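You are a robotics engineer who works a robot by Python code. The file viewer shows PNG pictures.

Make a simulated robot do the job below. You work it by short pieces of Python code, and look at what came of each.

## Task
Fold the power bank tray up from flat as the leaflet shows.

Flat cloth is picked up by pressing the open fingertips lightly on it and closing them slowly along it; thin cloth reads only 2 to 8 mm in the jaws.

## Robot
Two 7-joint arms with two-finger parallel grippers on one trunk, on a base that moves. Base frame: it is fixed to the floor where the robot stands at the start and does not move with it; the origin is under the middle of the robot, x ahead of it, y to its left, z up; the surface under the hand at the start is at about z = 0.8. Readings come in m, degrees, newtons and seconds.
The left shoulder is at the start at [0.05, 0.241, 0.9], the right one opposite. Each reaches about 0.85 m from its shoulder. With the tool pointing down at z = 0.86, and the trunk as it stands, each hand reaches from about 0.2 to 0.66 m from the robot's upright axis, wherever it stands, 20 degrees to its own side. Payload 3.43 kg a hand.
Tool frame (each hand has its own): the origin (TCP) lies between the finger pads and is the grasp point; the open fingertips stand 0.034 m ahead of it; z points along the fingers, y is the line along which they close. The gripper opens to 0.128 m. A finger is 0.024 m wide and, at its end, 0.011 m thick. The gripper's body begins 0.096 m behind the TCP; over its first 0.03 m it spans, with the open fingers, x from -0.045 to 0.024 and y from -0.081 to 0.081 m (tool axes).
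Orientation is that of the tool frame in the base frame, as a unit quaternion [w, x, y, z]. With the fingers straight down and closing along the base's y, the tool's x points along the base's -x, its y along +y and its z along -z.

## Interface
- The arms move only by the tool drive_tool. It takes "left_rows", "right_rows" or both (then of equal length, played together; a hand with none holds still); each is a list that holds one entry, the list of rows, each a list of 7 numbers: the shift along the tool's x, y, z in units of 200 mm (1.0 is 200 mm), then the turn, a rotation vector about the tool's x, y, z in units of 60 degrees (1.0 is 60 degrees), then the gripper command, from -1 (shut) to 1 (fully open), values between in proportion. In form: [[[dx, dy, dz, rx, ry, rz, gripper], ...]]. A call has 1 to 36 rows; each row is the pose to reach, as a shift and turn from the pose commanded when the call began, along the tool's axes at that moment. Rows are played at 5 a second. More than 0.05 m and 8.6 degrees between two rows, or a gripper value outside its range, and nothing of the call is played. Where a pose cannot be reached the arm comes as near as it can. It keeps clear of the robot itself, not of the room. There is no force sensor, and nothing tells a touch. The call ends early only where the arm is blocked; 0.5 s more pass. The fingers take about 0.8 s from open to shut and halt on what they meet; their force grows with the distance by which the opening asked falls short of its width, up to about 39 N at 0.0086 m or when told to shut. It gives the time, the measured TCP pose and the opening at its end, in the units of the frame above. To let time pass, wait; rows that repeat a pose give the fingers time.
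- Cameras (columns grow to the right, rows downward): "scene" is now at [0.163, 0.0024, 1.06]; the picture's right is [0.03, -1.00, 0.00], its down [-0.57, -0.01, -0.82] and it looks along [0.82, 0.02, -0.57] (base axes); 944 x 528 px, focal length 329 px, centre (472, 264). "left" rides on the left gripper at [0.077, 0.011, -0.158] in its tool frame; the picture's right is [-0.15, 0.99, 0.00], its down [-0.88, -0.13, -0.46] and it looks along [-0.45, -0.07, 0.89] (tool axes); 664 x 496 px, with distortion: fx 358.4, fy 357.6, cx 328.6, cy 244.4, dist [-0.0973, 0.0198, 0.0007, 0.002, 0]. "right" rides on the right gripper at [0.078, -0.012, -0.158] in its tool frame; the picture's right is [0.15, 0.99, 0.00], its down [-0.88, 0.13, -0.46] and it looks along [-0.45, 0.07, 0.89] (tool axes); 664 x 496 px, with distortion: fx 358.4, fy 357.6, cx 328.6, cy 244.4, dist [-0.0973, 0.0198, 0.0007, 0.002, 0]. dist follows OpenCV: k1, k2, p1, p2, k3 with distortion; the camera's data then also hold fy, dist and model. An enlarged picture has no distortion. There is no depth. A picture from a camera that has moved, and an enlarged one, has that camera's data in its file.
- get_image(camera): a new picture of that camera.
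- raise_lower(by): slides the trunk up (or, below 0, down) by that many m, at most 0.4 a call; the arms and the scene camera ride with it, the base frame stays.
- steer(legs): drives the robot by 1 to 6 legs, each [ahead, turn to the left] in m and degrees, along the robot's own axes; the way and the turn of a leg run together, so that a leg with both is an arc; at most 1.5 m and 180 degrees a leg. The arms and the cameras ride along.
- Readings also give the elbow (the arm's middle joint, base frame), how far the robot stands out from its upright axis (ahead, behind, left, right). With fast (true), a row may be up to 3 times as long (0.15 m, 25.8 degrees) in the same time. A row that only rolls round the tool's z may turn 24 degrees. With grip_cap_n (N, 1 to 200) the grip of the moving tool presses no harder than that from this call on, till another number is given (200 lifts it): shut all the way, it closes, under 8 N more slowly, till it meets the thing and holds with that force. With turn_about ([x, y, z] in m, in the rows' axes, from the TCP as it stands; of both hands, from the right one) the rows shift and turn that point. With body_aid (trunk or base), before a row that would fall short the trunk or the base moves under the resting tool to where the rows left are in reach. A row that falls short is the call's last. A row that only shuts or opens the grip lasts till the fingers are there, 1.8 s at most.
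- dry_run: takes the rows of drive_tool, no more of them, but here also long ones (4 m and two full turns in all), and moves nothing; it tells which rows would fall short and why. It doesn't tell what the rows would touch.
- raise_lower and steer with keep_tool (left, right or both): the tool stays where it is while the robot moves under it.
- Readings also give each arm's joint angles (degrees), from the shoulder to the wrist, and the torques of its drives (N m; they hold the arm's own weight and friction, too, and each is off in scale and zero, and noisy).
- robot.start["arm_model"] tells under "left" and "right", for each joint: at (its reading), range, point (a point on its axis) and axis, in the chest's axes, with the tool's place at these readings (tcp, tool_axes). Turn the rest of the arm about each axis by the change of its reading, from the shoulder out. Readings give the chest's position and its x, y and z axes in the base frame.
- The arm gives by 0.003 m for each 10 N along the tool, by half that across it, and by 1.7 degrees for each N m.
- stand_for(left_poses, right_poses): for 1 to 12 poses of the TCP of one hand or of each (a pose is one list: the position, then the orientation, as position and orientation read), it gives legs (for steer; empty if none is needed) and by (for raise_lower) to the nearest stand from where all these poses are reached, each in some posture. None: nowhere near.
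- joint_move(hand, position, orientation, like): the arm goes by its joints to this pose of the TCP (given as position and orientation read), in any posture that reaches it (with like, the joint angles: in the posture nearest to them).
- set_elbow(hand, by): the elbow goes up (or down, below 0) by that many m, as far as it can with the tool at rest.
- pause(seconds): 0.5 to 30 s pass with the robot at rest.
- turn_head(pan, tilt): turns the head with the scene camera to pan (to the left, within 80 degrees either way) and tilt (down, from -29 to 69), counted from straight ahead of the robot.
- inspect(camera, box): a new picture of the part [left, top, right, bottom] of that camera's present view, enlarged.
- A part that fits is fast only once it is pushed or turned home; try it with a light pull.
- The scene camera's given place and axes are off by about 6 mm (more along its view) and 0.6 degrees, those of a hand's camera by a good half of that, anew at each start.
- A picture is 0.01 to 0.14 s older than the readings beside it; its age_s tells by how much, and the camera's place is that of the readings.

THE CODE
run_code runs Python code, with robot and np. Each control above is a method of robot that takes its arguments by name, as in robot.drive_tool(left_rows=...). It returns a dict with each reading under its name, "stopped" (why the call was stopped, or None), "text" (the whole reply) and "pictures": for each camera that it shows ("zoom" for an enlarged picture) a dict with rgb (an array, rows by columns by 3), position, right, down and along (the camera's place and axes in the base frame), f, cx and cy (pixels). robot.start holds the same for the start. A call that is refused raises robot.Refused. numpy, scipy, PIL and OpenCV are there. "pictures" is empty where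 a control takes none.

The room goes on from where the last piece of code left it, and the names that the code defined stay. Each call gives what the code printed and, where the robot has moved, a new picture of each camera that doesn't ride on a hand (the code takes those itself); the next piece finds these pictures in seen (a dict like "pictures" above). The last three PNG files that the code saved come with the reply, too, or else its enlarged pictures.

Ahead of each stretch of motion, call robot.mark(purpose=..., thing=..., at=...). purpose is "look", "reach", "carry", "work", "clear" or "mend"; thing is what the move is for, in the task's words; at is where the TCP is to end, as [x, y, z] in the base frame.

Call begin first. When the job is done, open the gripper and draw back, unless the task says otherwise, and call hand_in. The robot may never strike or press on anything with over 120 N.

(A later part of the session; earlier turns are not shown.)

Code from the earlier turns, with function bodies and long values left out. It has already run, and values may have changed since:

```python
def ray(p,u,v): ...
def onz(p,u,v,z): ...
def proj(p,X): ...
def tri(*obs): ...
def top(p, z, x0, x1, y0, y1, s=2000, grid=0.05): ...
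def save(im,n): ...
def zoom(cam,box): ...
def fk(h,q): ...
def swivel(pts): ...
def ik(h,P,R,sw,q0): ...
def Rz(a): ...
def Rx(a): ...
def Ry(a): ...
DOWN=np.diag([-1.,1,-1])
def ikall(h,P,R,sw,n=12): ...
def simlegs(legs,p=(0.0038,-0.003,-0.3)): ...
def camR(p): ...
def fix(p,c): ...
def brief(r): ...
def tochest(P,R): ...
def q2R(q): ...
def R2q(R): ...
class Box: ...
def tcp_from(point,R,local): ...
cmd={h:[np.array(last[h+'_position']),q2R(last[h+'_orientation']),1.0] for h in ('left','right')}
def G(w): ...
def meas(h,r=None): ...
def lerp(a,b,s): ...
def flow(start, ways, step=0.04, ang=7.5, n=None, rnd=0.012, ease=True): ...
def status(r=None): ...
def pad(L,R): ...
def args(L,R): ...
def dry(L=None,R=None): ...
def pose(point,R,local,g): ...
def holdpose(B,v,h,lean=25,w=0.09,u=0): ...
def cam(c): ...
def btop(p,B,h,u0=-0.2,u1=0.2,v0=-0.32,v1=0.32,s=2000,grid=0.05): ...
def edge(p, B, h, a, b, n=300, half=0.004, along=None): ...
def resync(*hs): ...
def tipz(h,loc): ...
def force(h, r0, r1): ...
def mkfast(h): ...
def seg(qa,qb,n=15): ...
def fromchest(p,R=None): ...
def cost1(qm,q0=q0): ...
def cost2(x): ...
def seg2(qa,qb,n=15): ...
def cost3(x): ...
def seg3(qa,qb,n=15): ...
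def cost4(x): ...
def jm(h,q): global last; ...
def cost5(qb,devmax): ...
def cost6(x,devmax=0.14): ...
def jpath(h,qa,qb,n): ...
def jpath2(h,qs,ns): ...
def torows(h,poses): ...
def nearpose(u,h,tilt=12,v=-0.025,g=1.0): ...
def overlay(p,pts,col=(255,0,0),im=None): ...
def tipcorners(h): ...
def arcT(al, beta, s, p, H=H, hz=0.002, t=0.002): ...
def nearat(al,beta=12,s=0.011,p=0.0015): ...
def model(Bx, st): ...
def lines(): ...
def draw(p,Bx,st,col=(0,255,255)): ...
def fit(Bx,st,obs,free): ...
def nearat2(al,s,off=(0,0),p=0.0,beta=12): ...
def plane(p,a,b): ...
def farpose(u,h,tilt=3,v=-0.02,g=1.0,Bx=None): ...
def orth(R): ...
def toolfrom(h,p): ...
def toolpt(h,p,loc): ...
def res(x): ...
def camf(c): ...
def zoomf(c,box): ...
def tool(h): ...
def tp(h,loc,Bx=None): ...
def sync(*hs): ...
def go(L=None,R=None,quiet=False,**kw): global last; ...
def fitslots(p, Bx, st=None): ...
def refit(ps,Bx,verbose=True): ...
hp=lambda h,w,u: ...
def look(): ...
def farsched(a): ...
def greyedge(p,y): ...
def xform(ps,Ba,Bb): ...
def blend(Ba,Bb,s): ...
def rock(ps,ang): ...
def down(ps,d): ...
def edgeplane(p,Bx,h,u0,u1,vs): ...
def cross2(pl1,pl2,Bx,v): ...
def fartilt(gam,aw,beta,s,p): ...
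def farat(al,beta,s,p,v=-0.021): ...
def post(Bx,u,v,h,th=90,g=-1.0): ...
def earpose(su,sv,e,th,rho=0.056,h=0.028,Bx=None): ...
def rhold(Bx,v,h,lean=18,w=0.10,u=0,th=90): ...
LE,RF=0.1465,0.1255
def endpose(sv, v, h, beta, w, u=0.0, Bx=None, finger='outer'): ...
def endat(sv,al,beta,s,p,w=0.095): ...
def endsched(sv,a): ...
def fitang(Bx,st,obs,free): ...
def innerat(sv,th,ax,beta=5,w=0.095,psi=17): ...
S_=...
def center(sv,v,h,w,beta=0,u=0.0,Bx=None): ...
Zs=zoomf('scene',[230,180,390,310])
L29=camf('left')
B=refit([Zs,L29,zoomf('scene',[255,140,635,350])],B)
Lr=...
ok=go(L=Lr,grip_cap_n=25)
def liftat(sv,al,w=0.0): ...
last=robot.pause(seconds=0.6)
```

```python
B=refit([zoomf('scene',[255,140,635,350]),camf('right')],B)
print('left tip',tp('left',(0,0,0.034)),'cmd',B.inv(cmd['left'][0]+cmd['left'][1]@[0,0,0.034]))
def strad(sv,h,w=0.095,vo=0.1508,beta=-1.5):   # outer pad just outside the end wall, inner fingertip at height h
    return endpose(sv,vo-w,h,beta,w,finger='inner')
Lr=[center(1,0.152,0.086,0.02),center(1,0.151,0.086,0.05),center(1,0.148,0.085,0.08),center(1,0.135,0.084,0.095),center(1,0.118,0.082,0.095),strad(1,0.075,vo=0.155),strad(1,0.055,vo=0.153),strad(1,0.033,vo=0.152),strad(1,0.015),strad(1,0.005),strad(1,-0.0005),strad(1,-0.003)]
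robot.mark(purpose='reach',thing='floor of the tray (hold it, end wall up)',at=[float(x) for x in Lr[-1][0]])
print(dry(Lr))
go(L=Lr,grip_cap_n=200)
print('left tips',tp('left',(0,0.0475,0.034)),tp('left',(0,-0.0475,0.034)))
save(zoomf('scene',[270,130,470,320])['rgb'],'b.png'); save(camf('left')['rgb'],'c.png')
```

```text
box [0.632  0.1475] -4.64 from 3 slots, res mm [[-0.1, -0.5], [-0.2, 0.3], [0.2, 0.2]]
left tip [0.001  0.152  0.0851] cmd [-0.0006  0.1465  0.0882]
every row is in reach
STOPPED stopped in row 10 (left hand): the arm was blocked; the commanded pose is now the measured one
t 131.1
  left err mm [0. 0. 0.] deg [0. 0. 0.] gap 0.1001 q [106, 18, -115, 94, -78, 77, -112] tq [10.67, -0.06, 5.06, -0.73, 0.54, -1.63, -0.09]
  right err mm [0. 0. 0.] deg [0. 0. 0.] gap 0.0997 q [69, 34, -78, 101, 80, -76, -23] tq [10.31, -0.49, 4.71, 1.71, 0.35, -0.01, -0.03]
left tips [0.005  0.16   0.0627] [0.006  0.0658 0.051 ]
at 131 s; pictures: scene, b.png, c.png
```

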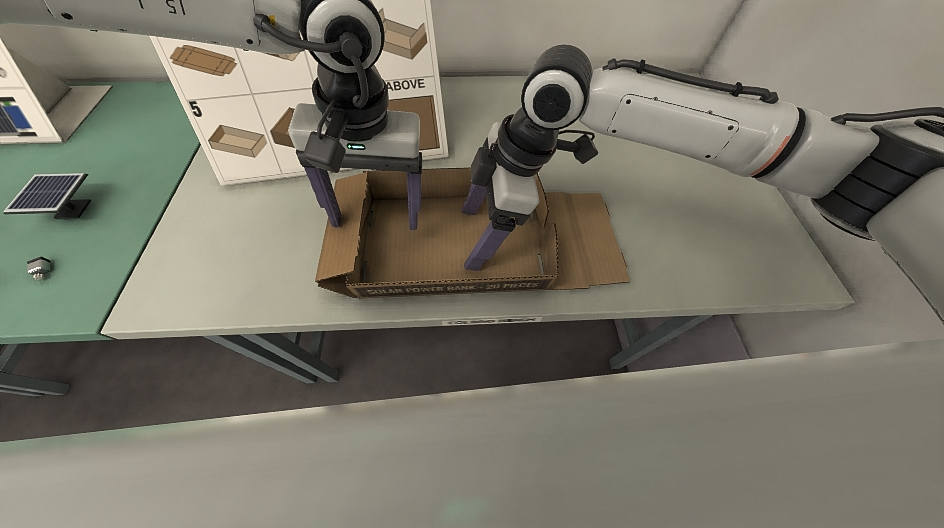

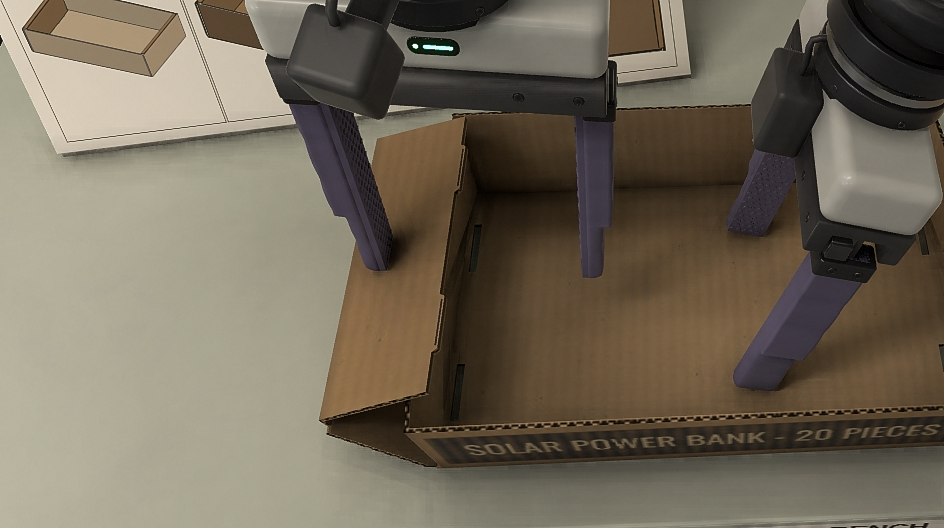

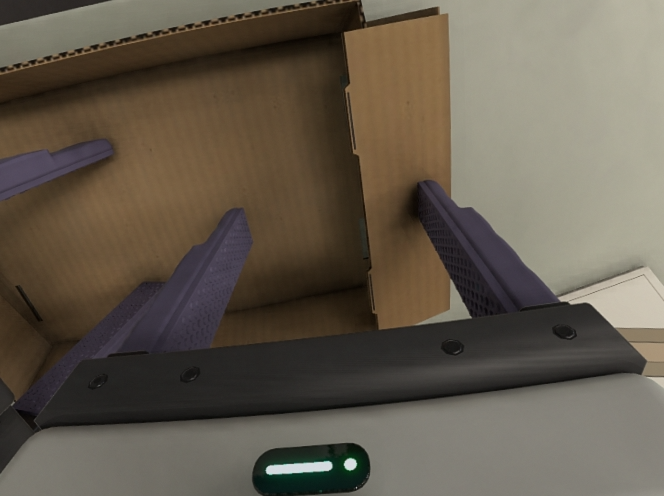

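```python
print(last['text'])
Zs=zoomf('scene',[290,150,430,310]); save(Zs['rgb'],'a.png')
Zs2=zoomf('scene',[300,250,400,306]); save(Zs2['rgb'],'b.png')
Zf=zoomf('scene',[285,140,645,330]); L30,R30=camf('left'),camf('right'); B=refit([Zf,R30,L30],Box(*B.P(0.003,0,0)[:2],B.a,0.8)); save(np.hstack([L30['rgb'],R30['rgb']]),'c.png')
print('left tips',tp('left',(0,0.05,0.034)),tp('left',(0,-0.05,0.034)),'right',tp('right',(0.012,0.055,0.034)),tp('right',(0.012,-0.055,0.034)))
```

```text
t: 131.1
left_position: [0.6454, 0.2544, 0.8906]
left_orientation: [0.006, 0.038, 0.997, 0.064]
left_finger_gap: 0.1001
left_joint angles: [106.1, 17.7, -114.8, 93.9, -78.4, 76.6, -111.6]
left_joint torques: [10.67, -0.06, 5.06, -0.73, 0.54, -1.63, -0.09]
left_elbow: [0.5328, 0.4847, 1.2216]
right_position: [0.6336, 0.1067, 0.8392]
right_orientation: [0.118, -0.669, 0.726, 0.109]
right_finger_gap: 0.0997
right_joint angles: [68.9, 34.0, -78.5, 101.1, 79.9, -75.5, -22.7]
right_joint torques: [10.31, -0.49, 4.71, 1.71, 0.35, -0.01, -0.03]
right_elbow: [0.4743, -0.2293, 1.0526]
left joints allow a turn about the tool's z of: [60.0, -300.0]
trunk travel left (down, up): [-0.321, 0.08]
robot x, y, heading: [0.1844, 0.1811, -1.4]
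stands out: [0.517, 0.28, 0.385, 0.462]
chest position: [0.1843, 0.1785, 1.1461]
chest axes: [[0.9997, -0.0259, 0.0012], [0.0259, 0.9997, -0.0005], [-0.0012, 0.0005, 1.0]]
head pan, tilt: [-6.0, 60.0]
stopped in row 10 (left hand): the arm was blocked; the commanded pose is now the measured one
box [0.6357 0.1465] -4.47 from 4 slots, res mm [[0.2, -0.2], [-0.1, 0.6], [0.6, 0.8], [-0.6, -1.2]]
left tips [0.0018 0.1631 0.063 ] [0.0025 0.0639 0.0507] right [-0.0534 -0.0403  0.0016] [ 0.0566 -0.0408  0.0016]
at 131 s; pictures: a.png, b.png, c.png
```

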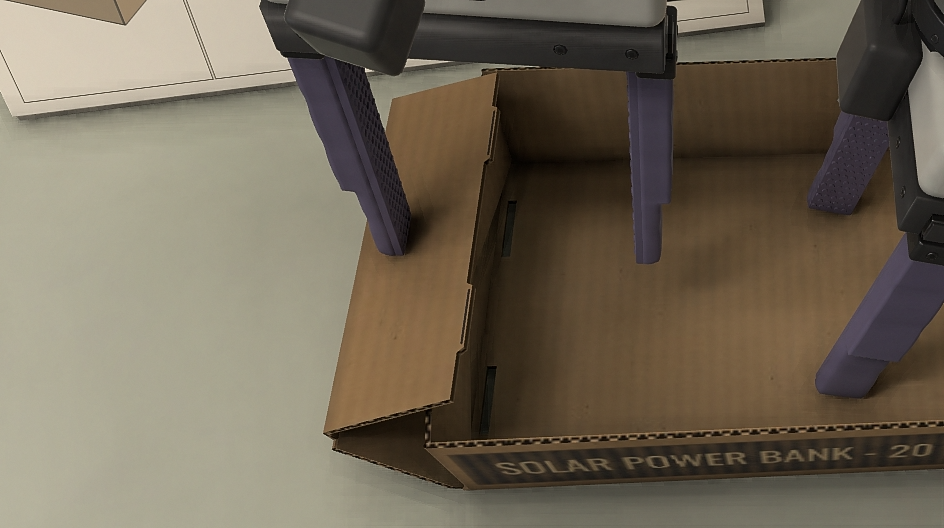

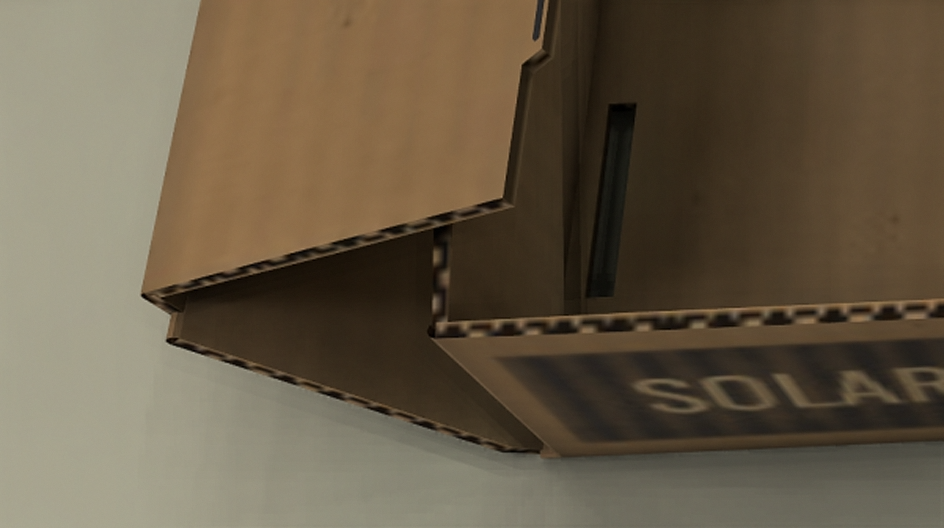

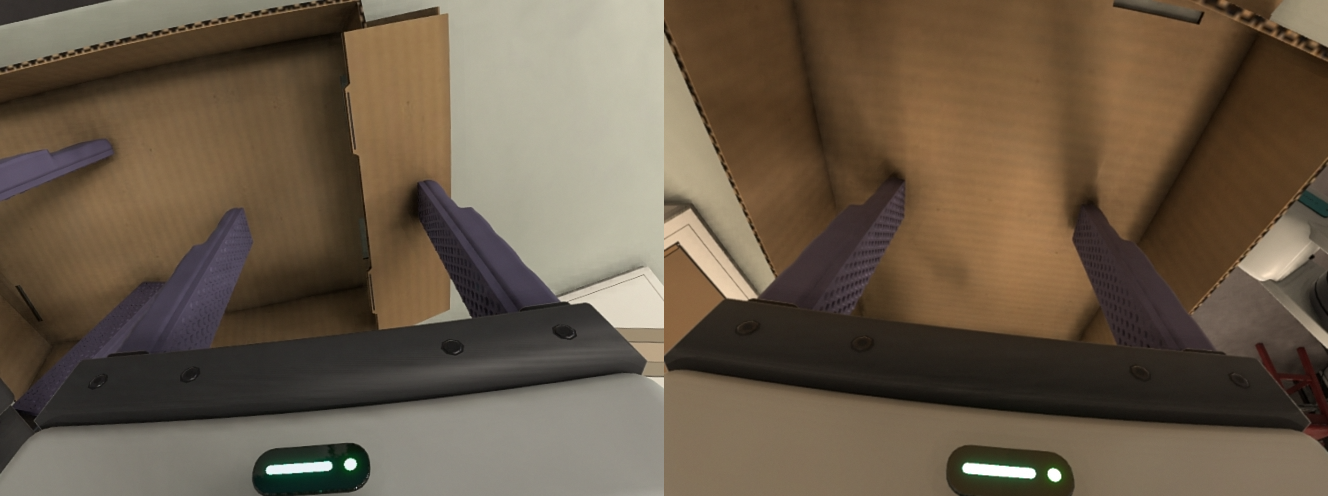

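```python
sync('left','right')
Rr=[down(cmd['right'],0.003),down(cmd['right'],0.0055)]
Lr=[endpose(1,0.165,0.068,-5,0.098),endpose(1,0.171,0.08,-3,0.095),endpose(1,0.185,0.09,-1,0.095),endpose(1,0.203,0.088,0,0.095),endpose(1,0.214,0.075,0,0.095),endpose(1,0.216,0.064,0,0.095)]
robot.mark(purpose='mend',thing='left end wall of the tray',at=[float(x) for x in strad(1,-0.003)[0]])
go(L=Lr,R=Rr)
Zs=zoomf('scene',[270,140,470,320]); L31=camf('left'); B=refit([zoomf('scene',[285,140,645,330]),camf('right'),L31],B)
save(Zs['rgb'],'a.png'); save(L31['rgb'],'b.png'); Zs2=zoomf('scene',[290,250,390,306]); save(Zs2['rgb'],'c.png')
```

```text
t 132.8
  left err mm [-0.9  1.3 -4.9] deg [-1.67  0.01 -0.27] gap 0.0953 q [106, 34, -114, 101, -79, 71, -121] tq [14.36, 0.13, 6.02, -1.3, -0.12, -0.28, -0.02]
  right err mm [-0.  -0.1  5.3] deg [ 0.09 -0.03  0.  ] gap 0.0997 q [68, 34, -79, 101, 80, -75, -23] tq [7.74, 0.07, 1.24, 0.7, -0.06, -0.06, -0.01]
box [0.636  0.1468] -4.39 from 2 slots, res mm [[-0.0, -0.3], [0.0, 0.3]]
at 133 s; pictures: scene, a.png, b.png, c.png
```

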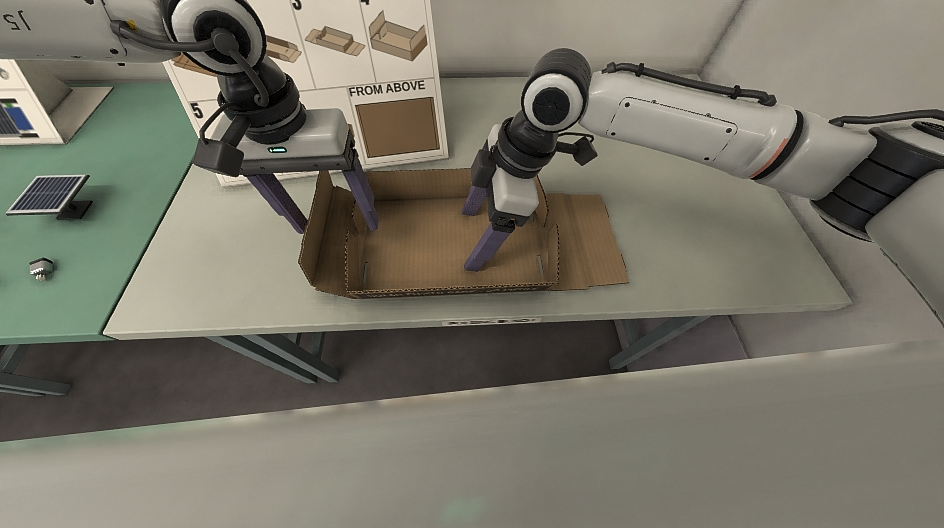

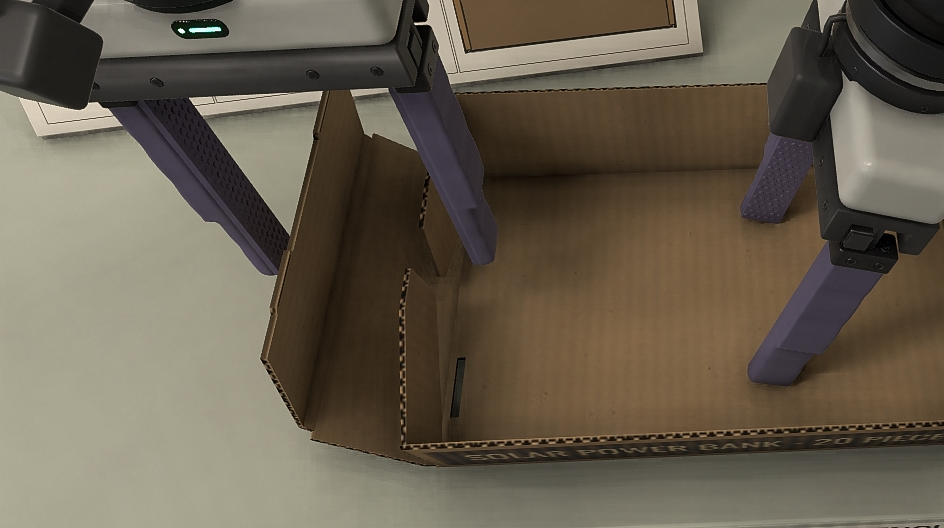

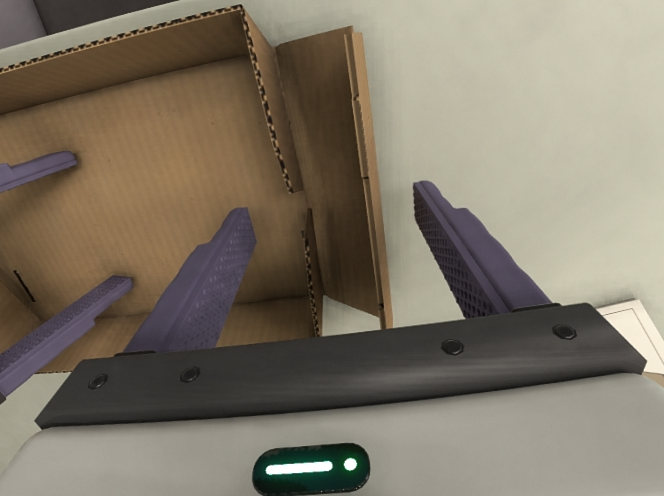

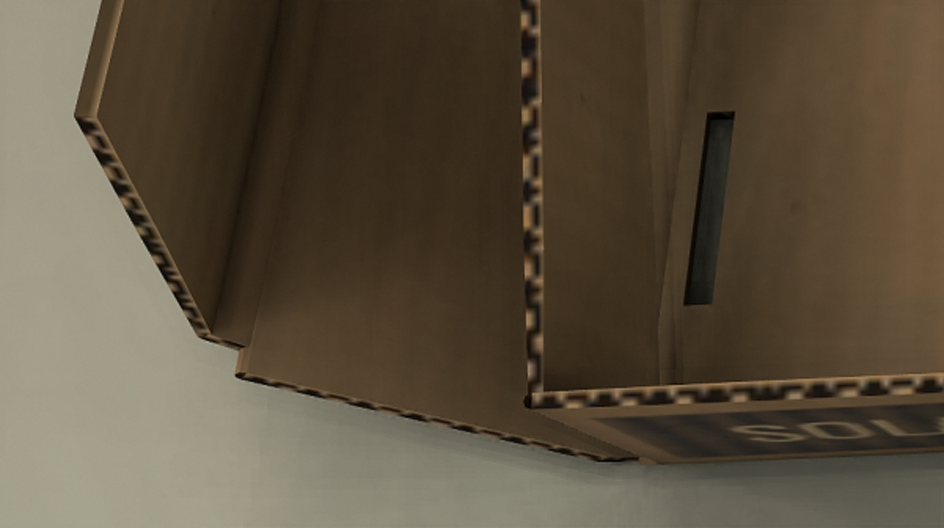

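```python
sync('left')
S_=fitang(B,dict(S_,h1L=40,h2L=3,h3L=55),[(Zs2,'iNL',(97,120)),(Zs2,'o1NL',(244,371)),(Zs2,'s1NL',(212,333)),(L31,'iNL',(351,33)),(L31,'o1NL',(350,26))],['h1L','h2L','h3L'])
M=model(B,S_); print(B.inv(M['s1NL']),B.inv(M['iNL']))
Lr=[endpose(1,0.215,0.045,0,0.095),endpose(1,0.211,0.028,0,0.095),endpose(1,0.2,0.024,0,0.095),endpose(1,0.188,0.029,0,0.095),endpose(1,0.175,0.033,-0.5,0.095),endpose(1,0.162,0.033,-1,0.095),endpose(1,0.154,0.028,-1.5,0.095),strad(1,0.016,vo=0.1525)]
ok=go(L=Lr)
print('left tips',tp('left',(0,0.0475,0.034)),tp('left',(0,-0.0475,0.034)))
save(zoomf('scene',[270,130,470,320])['rgb'],'b.png'); save(camf('left')['rgb'],'c.png')
```

```text
{'h1L': 36.6, 'h2L': 35.7, 'h3L': 25.6} res [-1, 3, -9, -3, -2, -10, -3, 0, 6, 2, 1]
[-0.0915  0.1975  0.0455] [-0.0905  0.1897  0.1025]
t 134.7
  left err mm [ 0.3  0.  -0.2] deg [0.37 0.08 0.27] gap 0.096 q [100, 20, -114, 94, -82, 70, -112] tq [14.14, 0.86, 6.2, -0.9, -0.08, -1.08, -0.06]
  right err mm [-0.  -0.   5.4] deg [ 0.07 -0.03  0.  ] gap 0.0997 q [68, 34, -79, 101, 80, -75, -23] tq [7.49, -0.17, 1.23, 0.7, -0.02, -0.04, -0.09]
left tips [0.     0.1527 0.0186] [0.0005 0.0578 0.0155]
at 135 s; pictures: scene, b.png, c.png
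```

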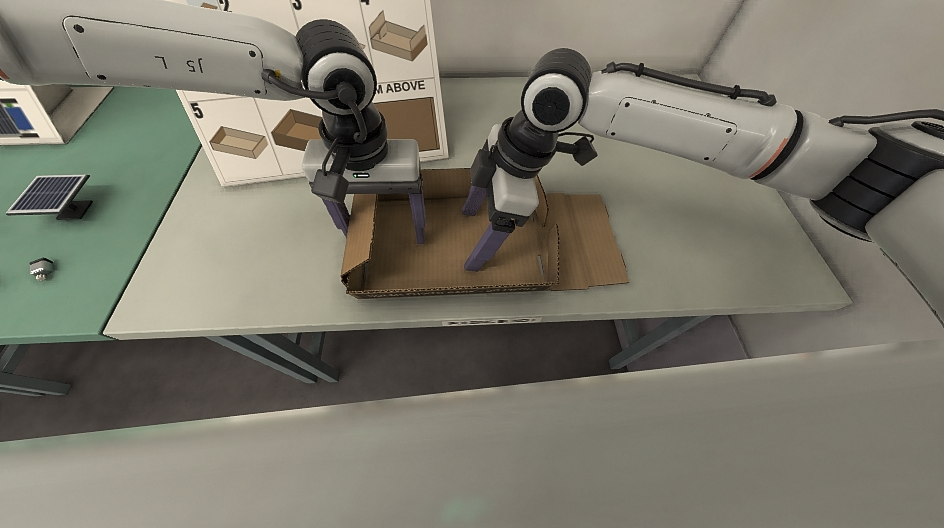

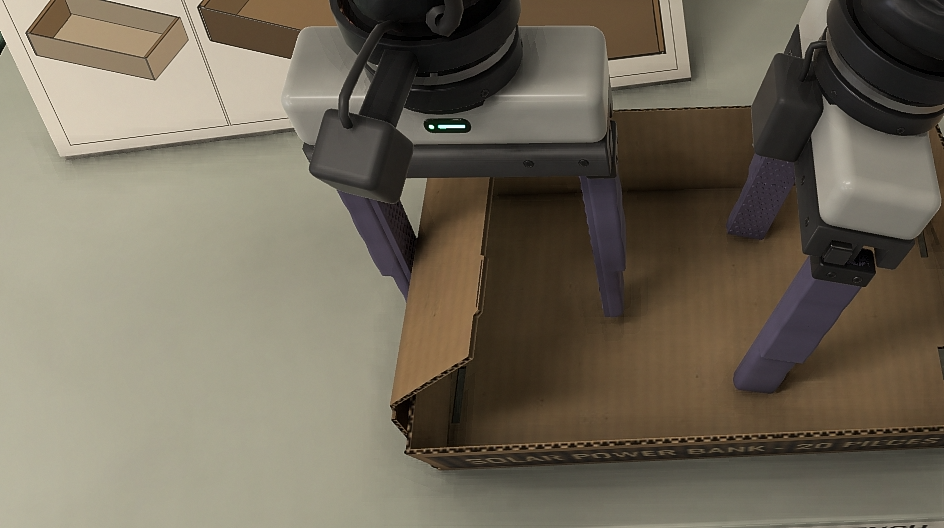

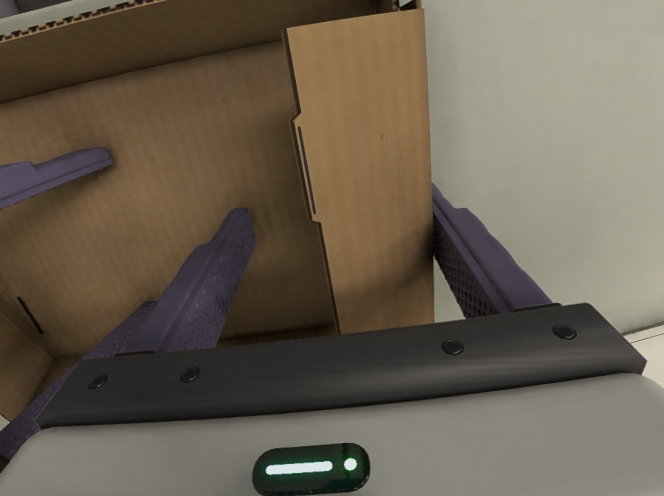

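```python
Lr=[strad(1,0.007,vo=0.152),strad(1,0.001,vo=0.1515),strad(1,-0.0035,vo=0.1515)]
c0=cmd['right']; up=[c0[0]+np.array([0,0,0.012]),c0[1],c0[2]]
w1=pose(B.P(0,-0.085,0.085),B.R@Rx(12)@Rz(75)@DOWN,(0,0,0.034),G(0.095))
w2=pose(B.P(0,-0.16,0.102),B.R@Rx(6)@Rz(35)@DOWN,(0,0,0.034),G(0.095))
Rr=[c0]*3+[up]+flow(up,[w1,w2,endpose(-1,0.278,0.085,2.8,0.095),endpose(-1,0.2785,0.009,2.8,0.095)],n=18)
print(dry(Lr,Rr))
robot.mark(purpose='reach',thing='right end wall of the tray',at=[float(x) for x in endpose(-1,0.272,0,3,0.095)[0]])
go(L=Lr,R=Rr)
R32=camf('right'); ZS32=zoomf('scene',[285,140,665,350]); B=refit([ZS32,R32,camf('left')],B)
print('edge v',[round(edge(R32,B,0.003,(u,-0.26),(u,-0.285))[1],4) for u in (-0.085,-0.025)],'tips',tp('right',(0,-0.0475,0.034)),tp('right',(0,0.0475,0.034)),'left',tp('left',(0,0.0475,0.034)),tp('left',(0,-0.0475,0.034)))
S_.update(h1L=85,h2L=5,h3L=55,wN=78,wF=80); save(draw(ZS32,B,S_),'a.png'); save(draw(R32,B,S_),'b.png')
```

```text
every row is in reach
t 139.5
  left err mm [ 1.  -0.3  5.5] deg [-1.11 -0.05  0.18] gap 0.0952 q [99, 21, -116, 94, -83, 67, -113] tq [9.2, -0.55, 2.87, -0.81, -0.25, -0.93, 0.01]
  right err mm [-0.6  3.4 -0.4] deg [-0.52  0.1  -0.  ] gap 0.0945 q [70, 54, -78, 107, 79, -88, 54] tq [11.92, 1.64, 7.33, 1.35, -0.01, 0.07, 0.05]
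box [0.6364 0.1454] -4.43 from 3 slots, res mm [[-0.3, -0.4], [0.0, 0.3], [0.3, 0.0]]
edge v [np.float64(-0.2741), np.float64(-0.274)] tips [-0.0013 -0.2741  0.0091] [-0.0014 -0.1792  0.0128] left [0.0003 0.152  0.0035] [0.0006 0.057  0.0029]
at 140 s; pictures: scene, a.png, b.png
```

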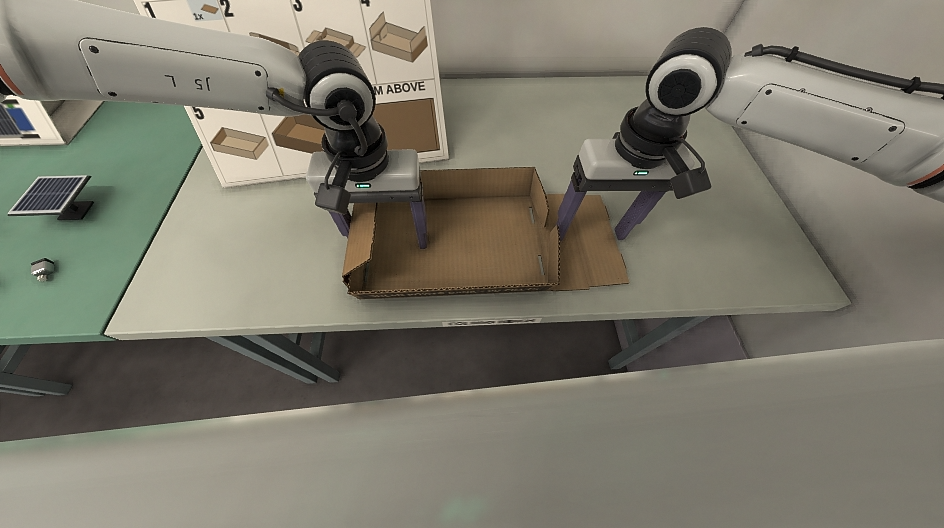

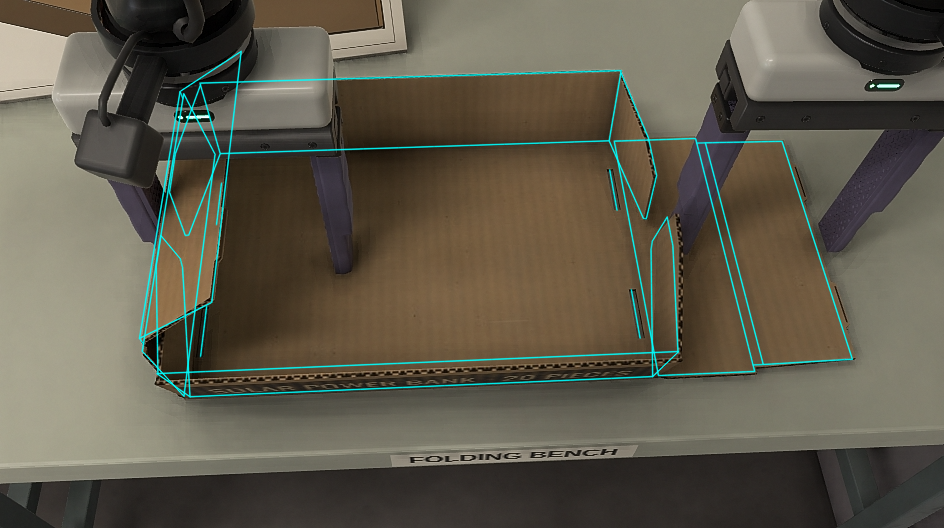

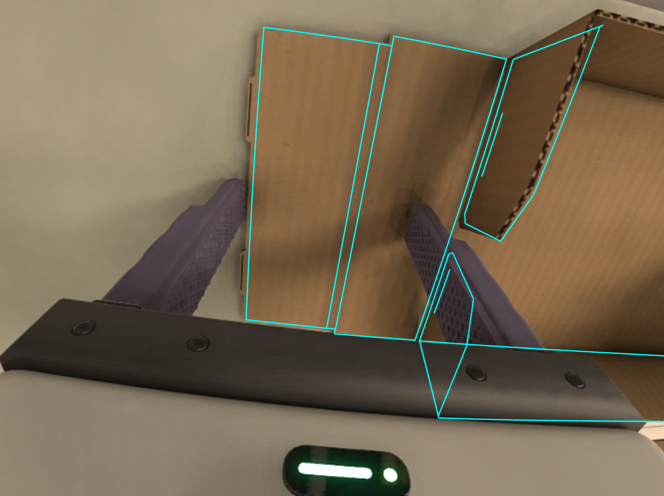

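```python
sync('right')
B=Box(*B.P(0,-0.001,0)[:2],B.a,0.8)
print(tp('right',(0,-0.0475,0.034)))
Rr=[endpose(-1,0.278,0.006,2.8,0.095),endpose(-1,0.278,0.001,2.8,0.095),endpose(-1,0.2765,-0.0008,2.9,0.095),endpose(-1,0.274,-0.0012,3.0,0.095),endpose(-1,0.271,-0.0012,3.3,0.095),endpose(-1,0.268,-0.0012,3.7,0.095),endpose(-1,0.2645,-0.0012,4.1,0.095)]
ok=go(L=[down(cmd['left'],0.0015)],R=Rr)
t_=tp('right',(0,-0.0475,0.034)); print('tips',t_,tp('right',(0,0.0475,0.034)))
R33=camf('right'); print('edge v',[round(edge(R33,B,0.003,(u,-0.26),(u,-0.285))[1],4) for u in (-0.085,-0.025)])
save(zoomf('scene',[585,205,665,265])['rgb'],'a.png')
```

```text
[-0.0013 -0.2731  0.0091]
t 141.2
  left err mm [ 1.  -0.4  6.9] deg [-1.14 -0.02  0.18] gap 0.0951 q [99, 21, -116, 94, -83, 67, -113] tq [9.38, -0.43, 3.01, -1.02, -0.43, -1.39, 0.0]
  right err mm [-1.2 -7.   1.7] deg [-0.97 -0.21 -0.04] gap 0.0958 q [68, 55, -78, 107, 78, -86, 54] tq [11.44, -2.05, 7.82, 3.14, 1.0, 1.73, 0.13]
tips [-0.0005 -0.2721  0.0012] [-0.0005 -0.1773  0.0064]
edge v [np.float64(-0.2735), np.float64(-0.2733)]
at 141 s; pictures: scene, a.png
```

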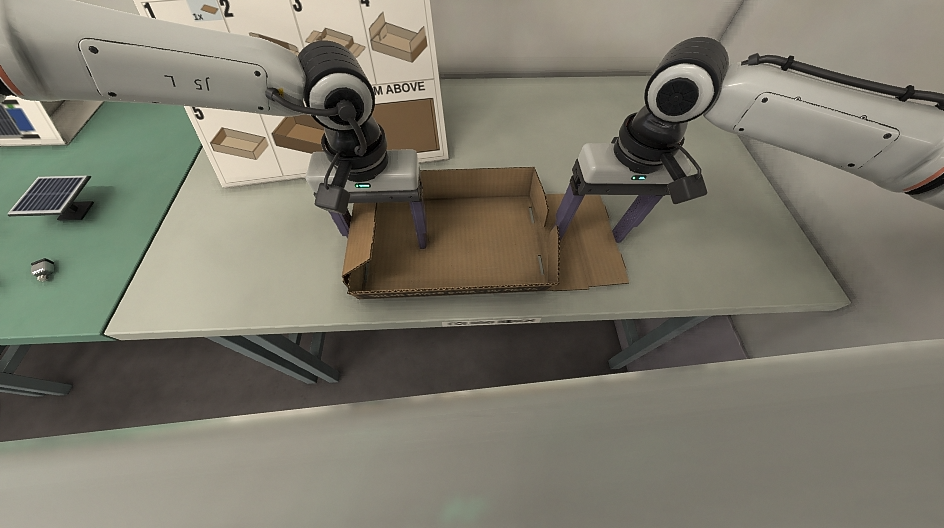

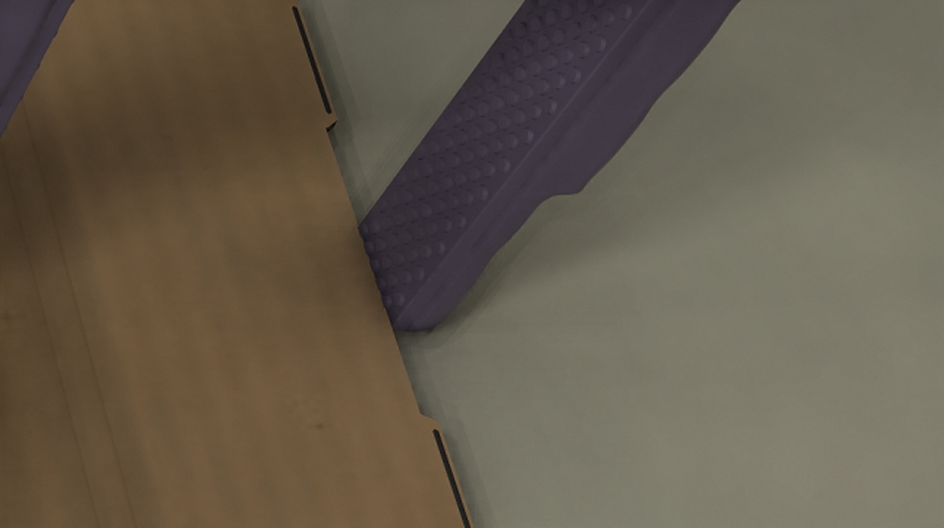

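```python
p=zoomf('scene',[285,140,665,350]); save(p['rgb'],'a.png')
q=camf('right'); save(q['rgb'],'b.png')
q=camf('left'); save(q['rgb'],'c.png')
```

```text
at 141 s; pictures: a.png, b.png, c.png
```

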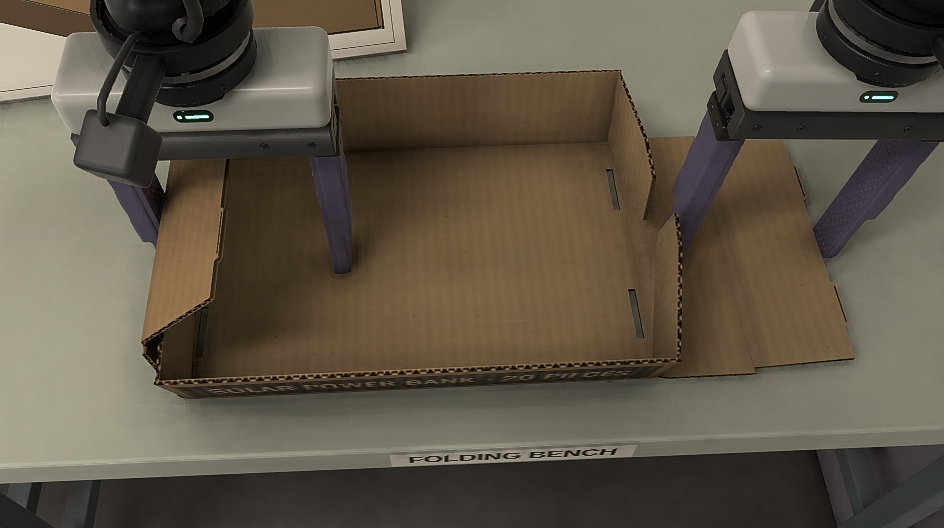

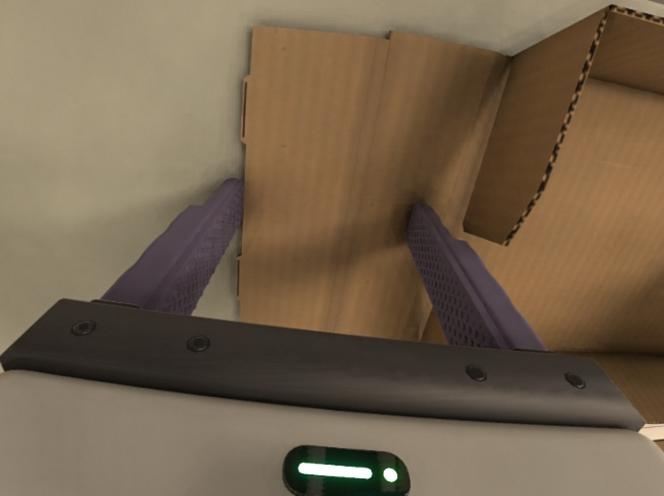

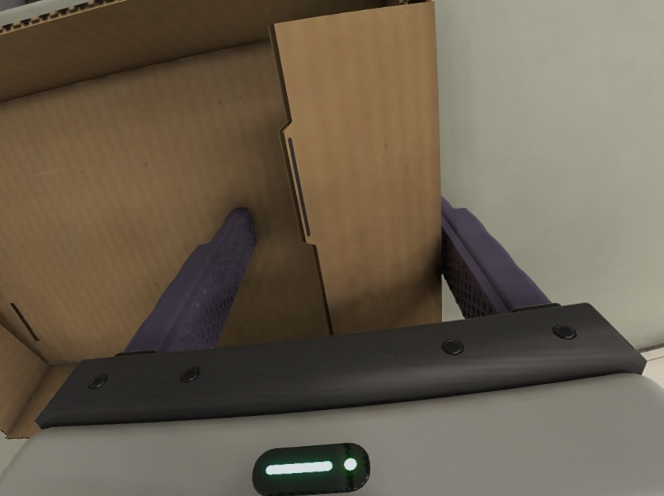

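```python
print(LE)
def show(rows,sv,w=None):
    for r in rows:
        P,Rr,g=r[0],r[1],r[2]
        ww=(g+1)/2*0.128
        o=B.inv(P+Rr@np.array([0,sv*ww/2,0.034])); i=B.inv(P+Rr@np.array([0,-sv*ww/2,0.034]))
        z=B.R.T@Rr[:,2]
        print('outer',np.round(o,4),'inner',np.round(i,4),'beta',round(np.degrees(np.arctan2(-sv*z[1],-z[2])),1),'w',round(ww,4))
show([cmd['right']],-1)
show([endsched(-1,a) for a in (0.8,2,3.5,5.5,8,11,14,17,20)],-1)
show([innerat(-1,t,0.0065) for t in (43,49,56,64,72,80,88,96,103)],-1)
```

```text
0.1465
outer [ 0.     -0.2645 -0.0012] inner [ 0.     -0.1697  0.0056] beta 4.1 w 0.095
outer [ 0.     -0.264   0.0021] inner [-0.     -0.1692  0.0089] beta 4.1 w 0.095
outer [ 0.     -0.264   0.0047] inner [-0.     -0.1692  0.0116] beta 4.2 w 0.095
outer [-0.     -0.2638  0.008 ] inner [-0.     -0.1691  0.015 ] beta 4.2 w 0.095
outer [ 0.     -0.2635  0.0124] inner [ 0.     -0.1688  0.0194] beta 4.3 w 0.095
outer [-0.     -0.263   0.0178] inner [ 0.     -0.1682  0.025 ] beta 4.3 w 0.095
outer [ 0.     -0.262   0.0242] inner [ 0.     -0.1672  0.0316] beta 4.4 w 0.095
outer [-0.     -0.2606  0.0306] inner [ 0.     -0.1659  0.0381] beta 4.5 w 0.095
outer [-0.     -0.2589  0.037 ] inner [-0.     -0.1642  0.0446] beta 4.6 w 0.095
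outer [-0.     -0.2569  0.0432] inner [ 0.     -0.1622  0.051 ] beta 4.7 w 0.095
outer [ 0.     -0.2485  0.0426] inner [ 0.     -0.1538  0.0509] beta 5.0 w 0.095
outer [ 0.     -0.244   0.0467] inner [ 0.     -0.1493  0.0549] beta 5.0 w 0.095
outer [ 0.     -0.2382  0.0508] inner [ 0.     -0.1436  0.059 ] beta 5.0 w 0.095
outer [ 0.     -0.2311  0.0546] inner [ 0.     -0.1365  0.0628] beta 5.0 w 0.095
outer [ 0.     -0.2235  0.0573] inner [ 0.     -0.1289  0.0656] beta 5.0 w 0.095
outer [ 0.     -0.2157  0.059 ] inner [ 0.     -0.121   0.0673] beta 5.0 w 0.095
outer [ 0.     -0.2076  0.0596] inner [ 0.     -0.113   0.0679] beta 5.0 w 0.095
outer [ 0.     -0.1996  0.0591] inner [ 0.     -0.1049  0.0673] beta 5.0 w 0.095
outer [ 0.     -0.1926  0.0577] inner [ 0.    -0.098  0.066] beta 5.0 w 0.095
at 141 s; pictures: none, as the robot has not moved
```

```python
rows=[endsched(-1,a) for a in (0.8,2,3.5,5.5,8,11,14,17,20)]
robot.mark(purpose='work',thing='right end wall of the tray',at=[float(x) for x in rows[-1][0]])
go(R=rows)
print(tp('right',(0,-0.0475,0.034)))
p=zoomf('scene',[285,140,665,350]); save(p['rgb'],'a.png')
q=camf('right'); save(q['rgb'],'b.png')
```

```text
t 143.3
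  left err mm [ 1.  -0.4  6.9] deg [-1.15 -0.02  0.17] gap 0.0951 q [99, 21, -116, 94, -83, 67, -113] tq [9.21, -0.95, 2.93, -1.01, -0.48, -1.08, 0.03]
  right err mm [-0.4 -6.9  0.8] deg [-0.35  0.07  0.17] gap 0.0956 q [72, 54, -74, 108, 83, -91, 55] tq [11.52, -1.12, 8.16, 2.14, 0.8, 1.27, 0.09]
[ 0.0002 -0.2641  0.0443]
at 143 s; pictures: scene, a.png, b.png
```

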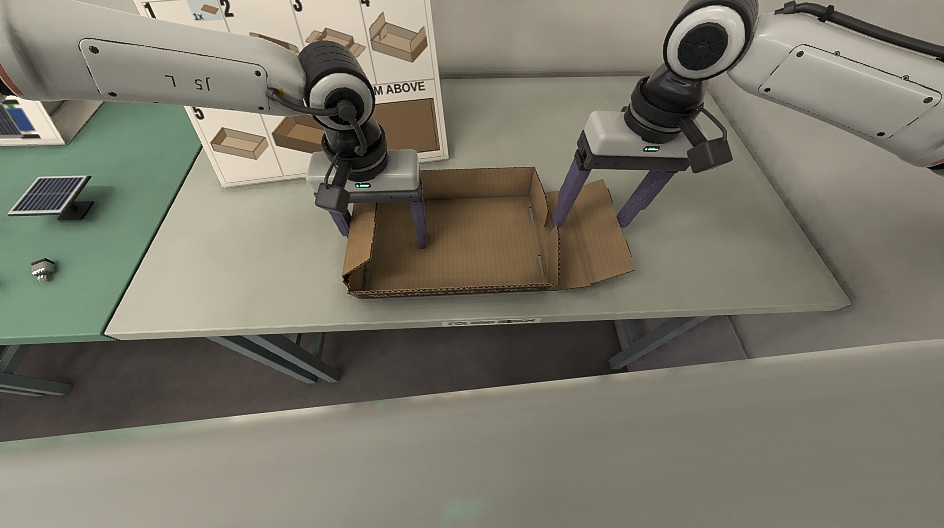

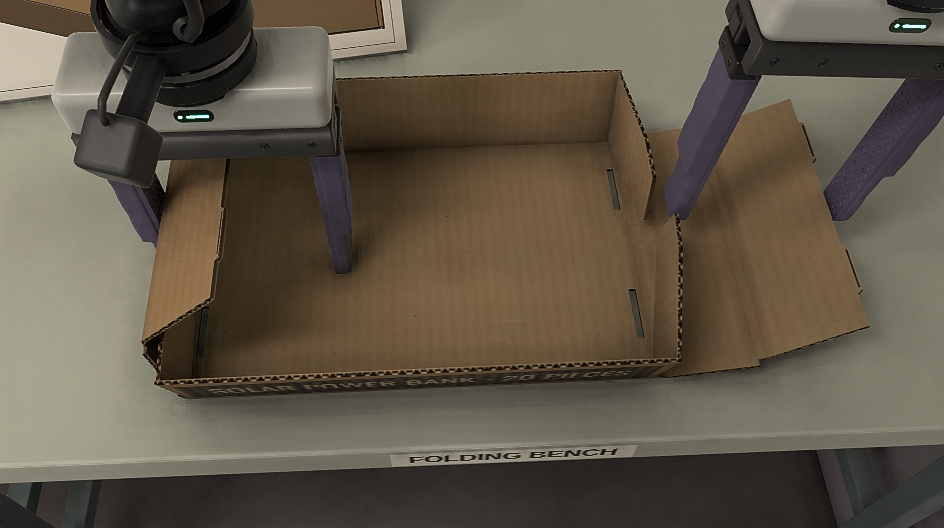

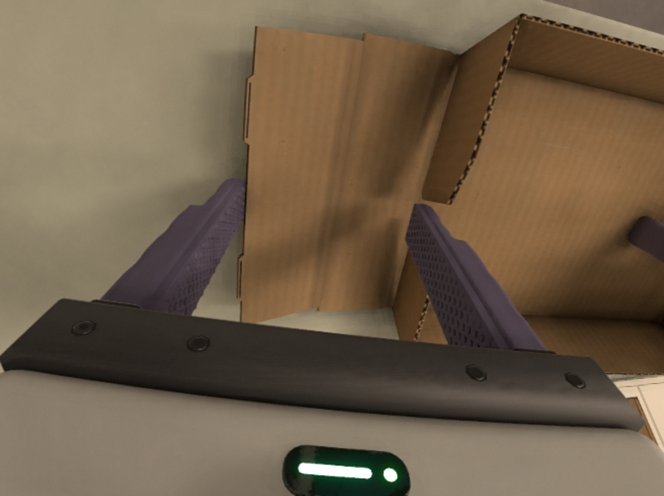

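```python
p=zoomf('scene',[520,200,600,260]); save(p['rgb'],'a.png')
q=zoomf('right',[380,160,540,330]); save(q['rgb'],'b.png')
print(p['rgb'].shape,q['rgb'].shape)
```

```text
(528, 944, 3) (498, 664, 3)
at 143 s; pictures: a.png, b.png
```

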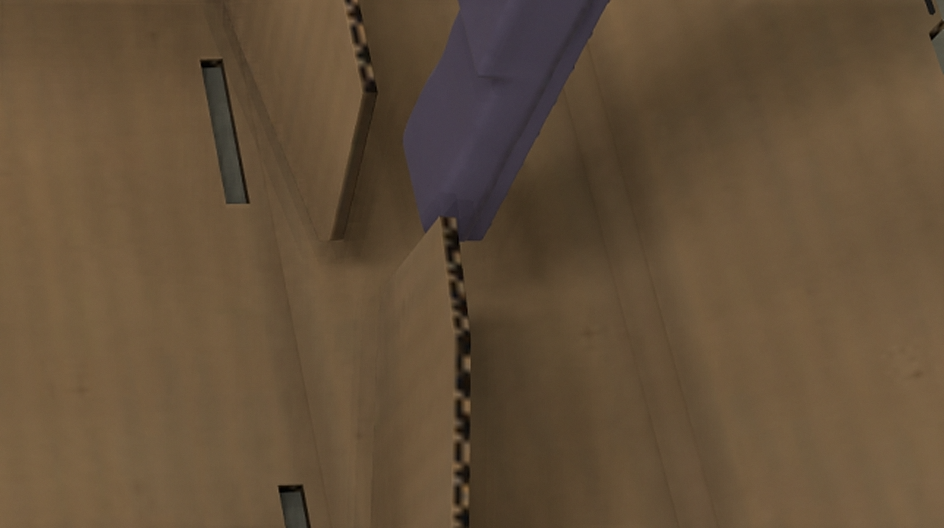

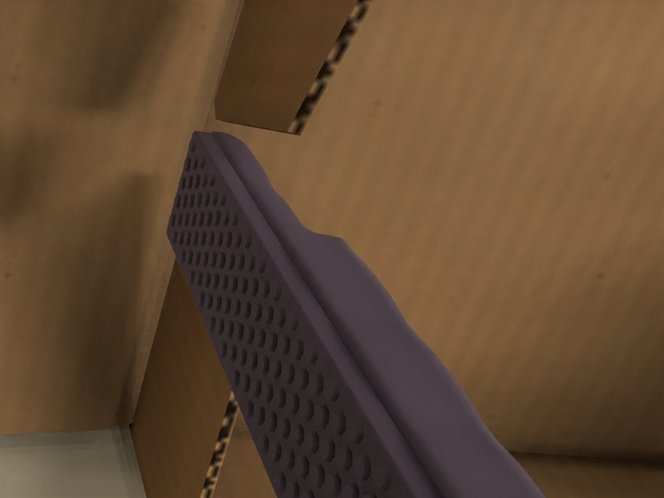

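```python
X,r=tri((p,449,217),(q,294,133)); print('near ear top tip',np.round(B.inv(X),4),r)
for h in (0.066,0.07,0.074,0.078):
    print(h,np.round(B.inv(onz(p,370,92,0.8+h)),4))
for h in (0.014,0.018,0.022):
    print(h,np.round(B.inv(onz(p,337,239,0.8+h)),4))
print(tp('right',(0.012,0.0475+0.011,0.034)),tp('right',(-0.012,0.0475+0.011,0.034)))
```

```text
near ear top tip [-0.0195 -0.1561  0.0676] [0.0001, 0.0001]
0.066 [ 0.0091 -0.1478  0.066 ]
0.07 [ 0.0059 -0.1464  0.07  ]
0.074 [ 0.0027 -0.145   0.074 ]
0.078 [-0.0005 -0.1436  0.078 ]
0.014 [ 0.0153 -0.1535  0.014 ]
0.018 [ 0.0124 -0.1523  0.018 ]
0.022 [ 0.0095 -0.151   0.022 ]
[-0.0121 -0.1584  0.0523] [ 0.0119 -0.1583  0.0523]
at 143 s; pictures: none, as the robot has not moved
```

```python
rows=[endpose(-1,0.2534,0.0427,5,0.095),endpose(-1,0.2499,0.0422,5,0.095)]+[innerat(-1,t,0.0065) for t in (43,49,56,64)]
robot.mark(purpose='work',thing='right end wall of the tray',at=[float(x) for x in innerat(-1,103,0.0065)[0]])
go(R=rows)
print(tp('right',(0,-0.0475,0.034)))
p=zoomf('scene',[285,140,665,350]); save(p['rgb'],'a.png')
q=camf('right'); save(q['rgb'],'b.png')
```

```text
t 144.9
  left err mm [ 1.  -0.3  6.9] deg [-1.17 -0.03  0.16] gap 0.0951 q [99, 21, -116, 94, -82, 68, -113] tq [9.39, -0.06, 3.05, -0.96, -0.54, -1.24, -0.03]
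  right err mm [-0.4 -4.1  2.6] deg [-0.33 -0.05  0.05] gap 0.0955 q [77, 51, -76, 108, 85, -92, 59] tq [11.03, -0.21, 7.66, 1.39, 0.61, 1.07, -0.03]
[-0.     -0.2355  0.0574]
at 145 s; pictures: scene, a.png, b.png
```

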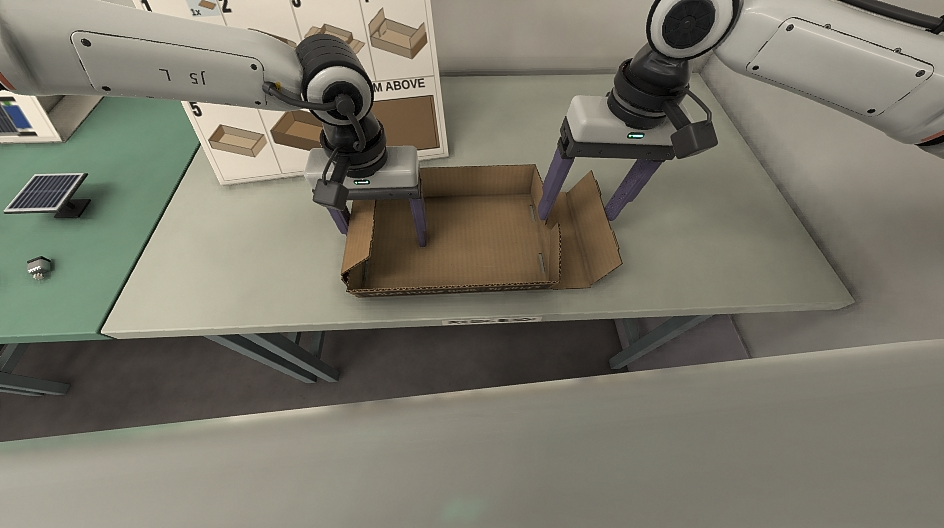

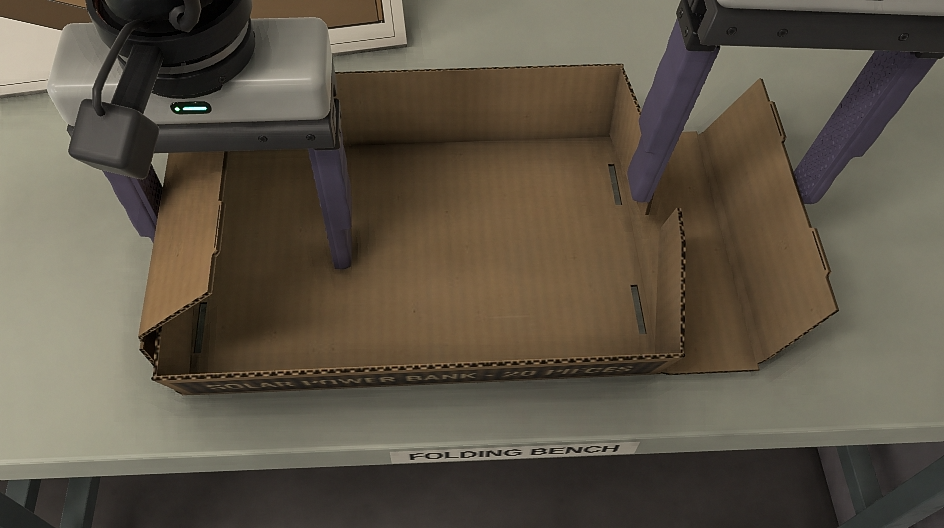

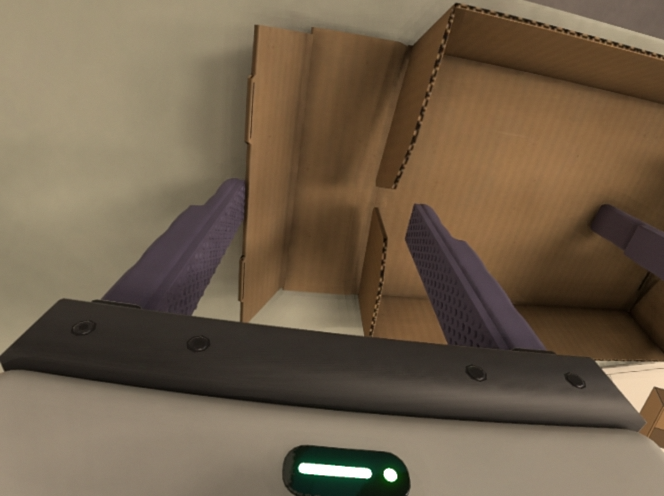

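```python
rows=[innerat(-1,t,0.0065) for t in (72,80,88,96,103)]
go(R=rows)
print(tp('right',(0,-0.0475,0.034)))
p=zoomf('scene',[285,140,665,350]); save(p['rgb'],'a.png')
q=camf('right'); save(q['rgb'],'b.png')
z=zoomf('scene',[540,235,640,300]); save(z['rgb'],'c.png')
```

```text
t 146.3
  left err mm [ 1.  -0.4  6.9] deg [-1.17 -0.03  0.16] gap 0.0951 q [99, 21, -116, 94, -82, 68, -113] tq [9.26, -0.28, 3.06, -1.28, -0.53, -1.26, -0.05]
  right err mm [-2.  -4.1  2.1] deg [-0.18 -0.08  0.2 ] gap 0.095 q [77, 45, -77, 107, 85, -92, 64] tq [11.45, -0.09, 7.11, 1.28, 0.41, 0.56, 0.07]
[-0.0015 -0.197   0.0599]
at 146 s; pictures: scene, a.png, b.png, c.png
```

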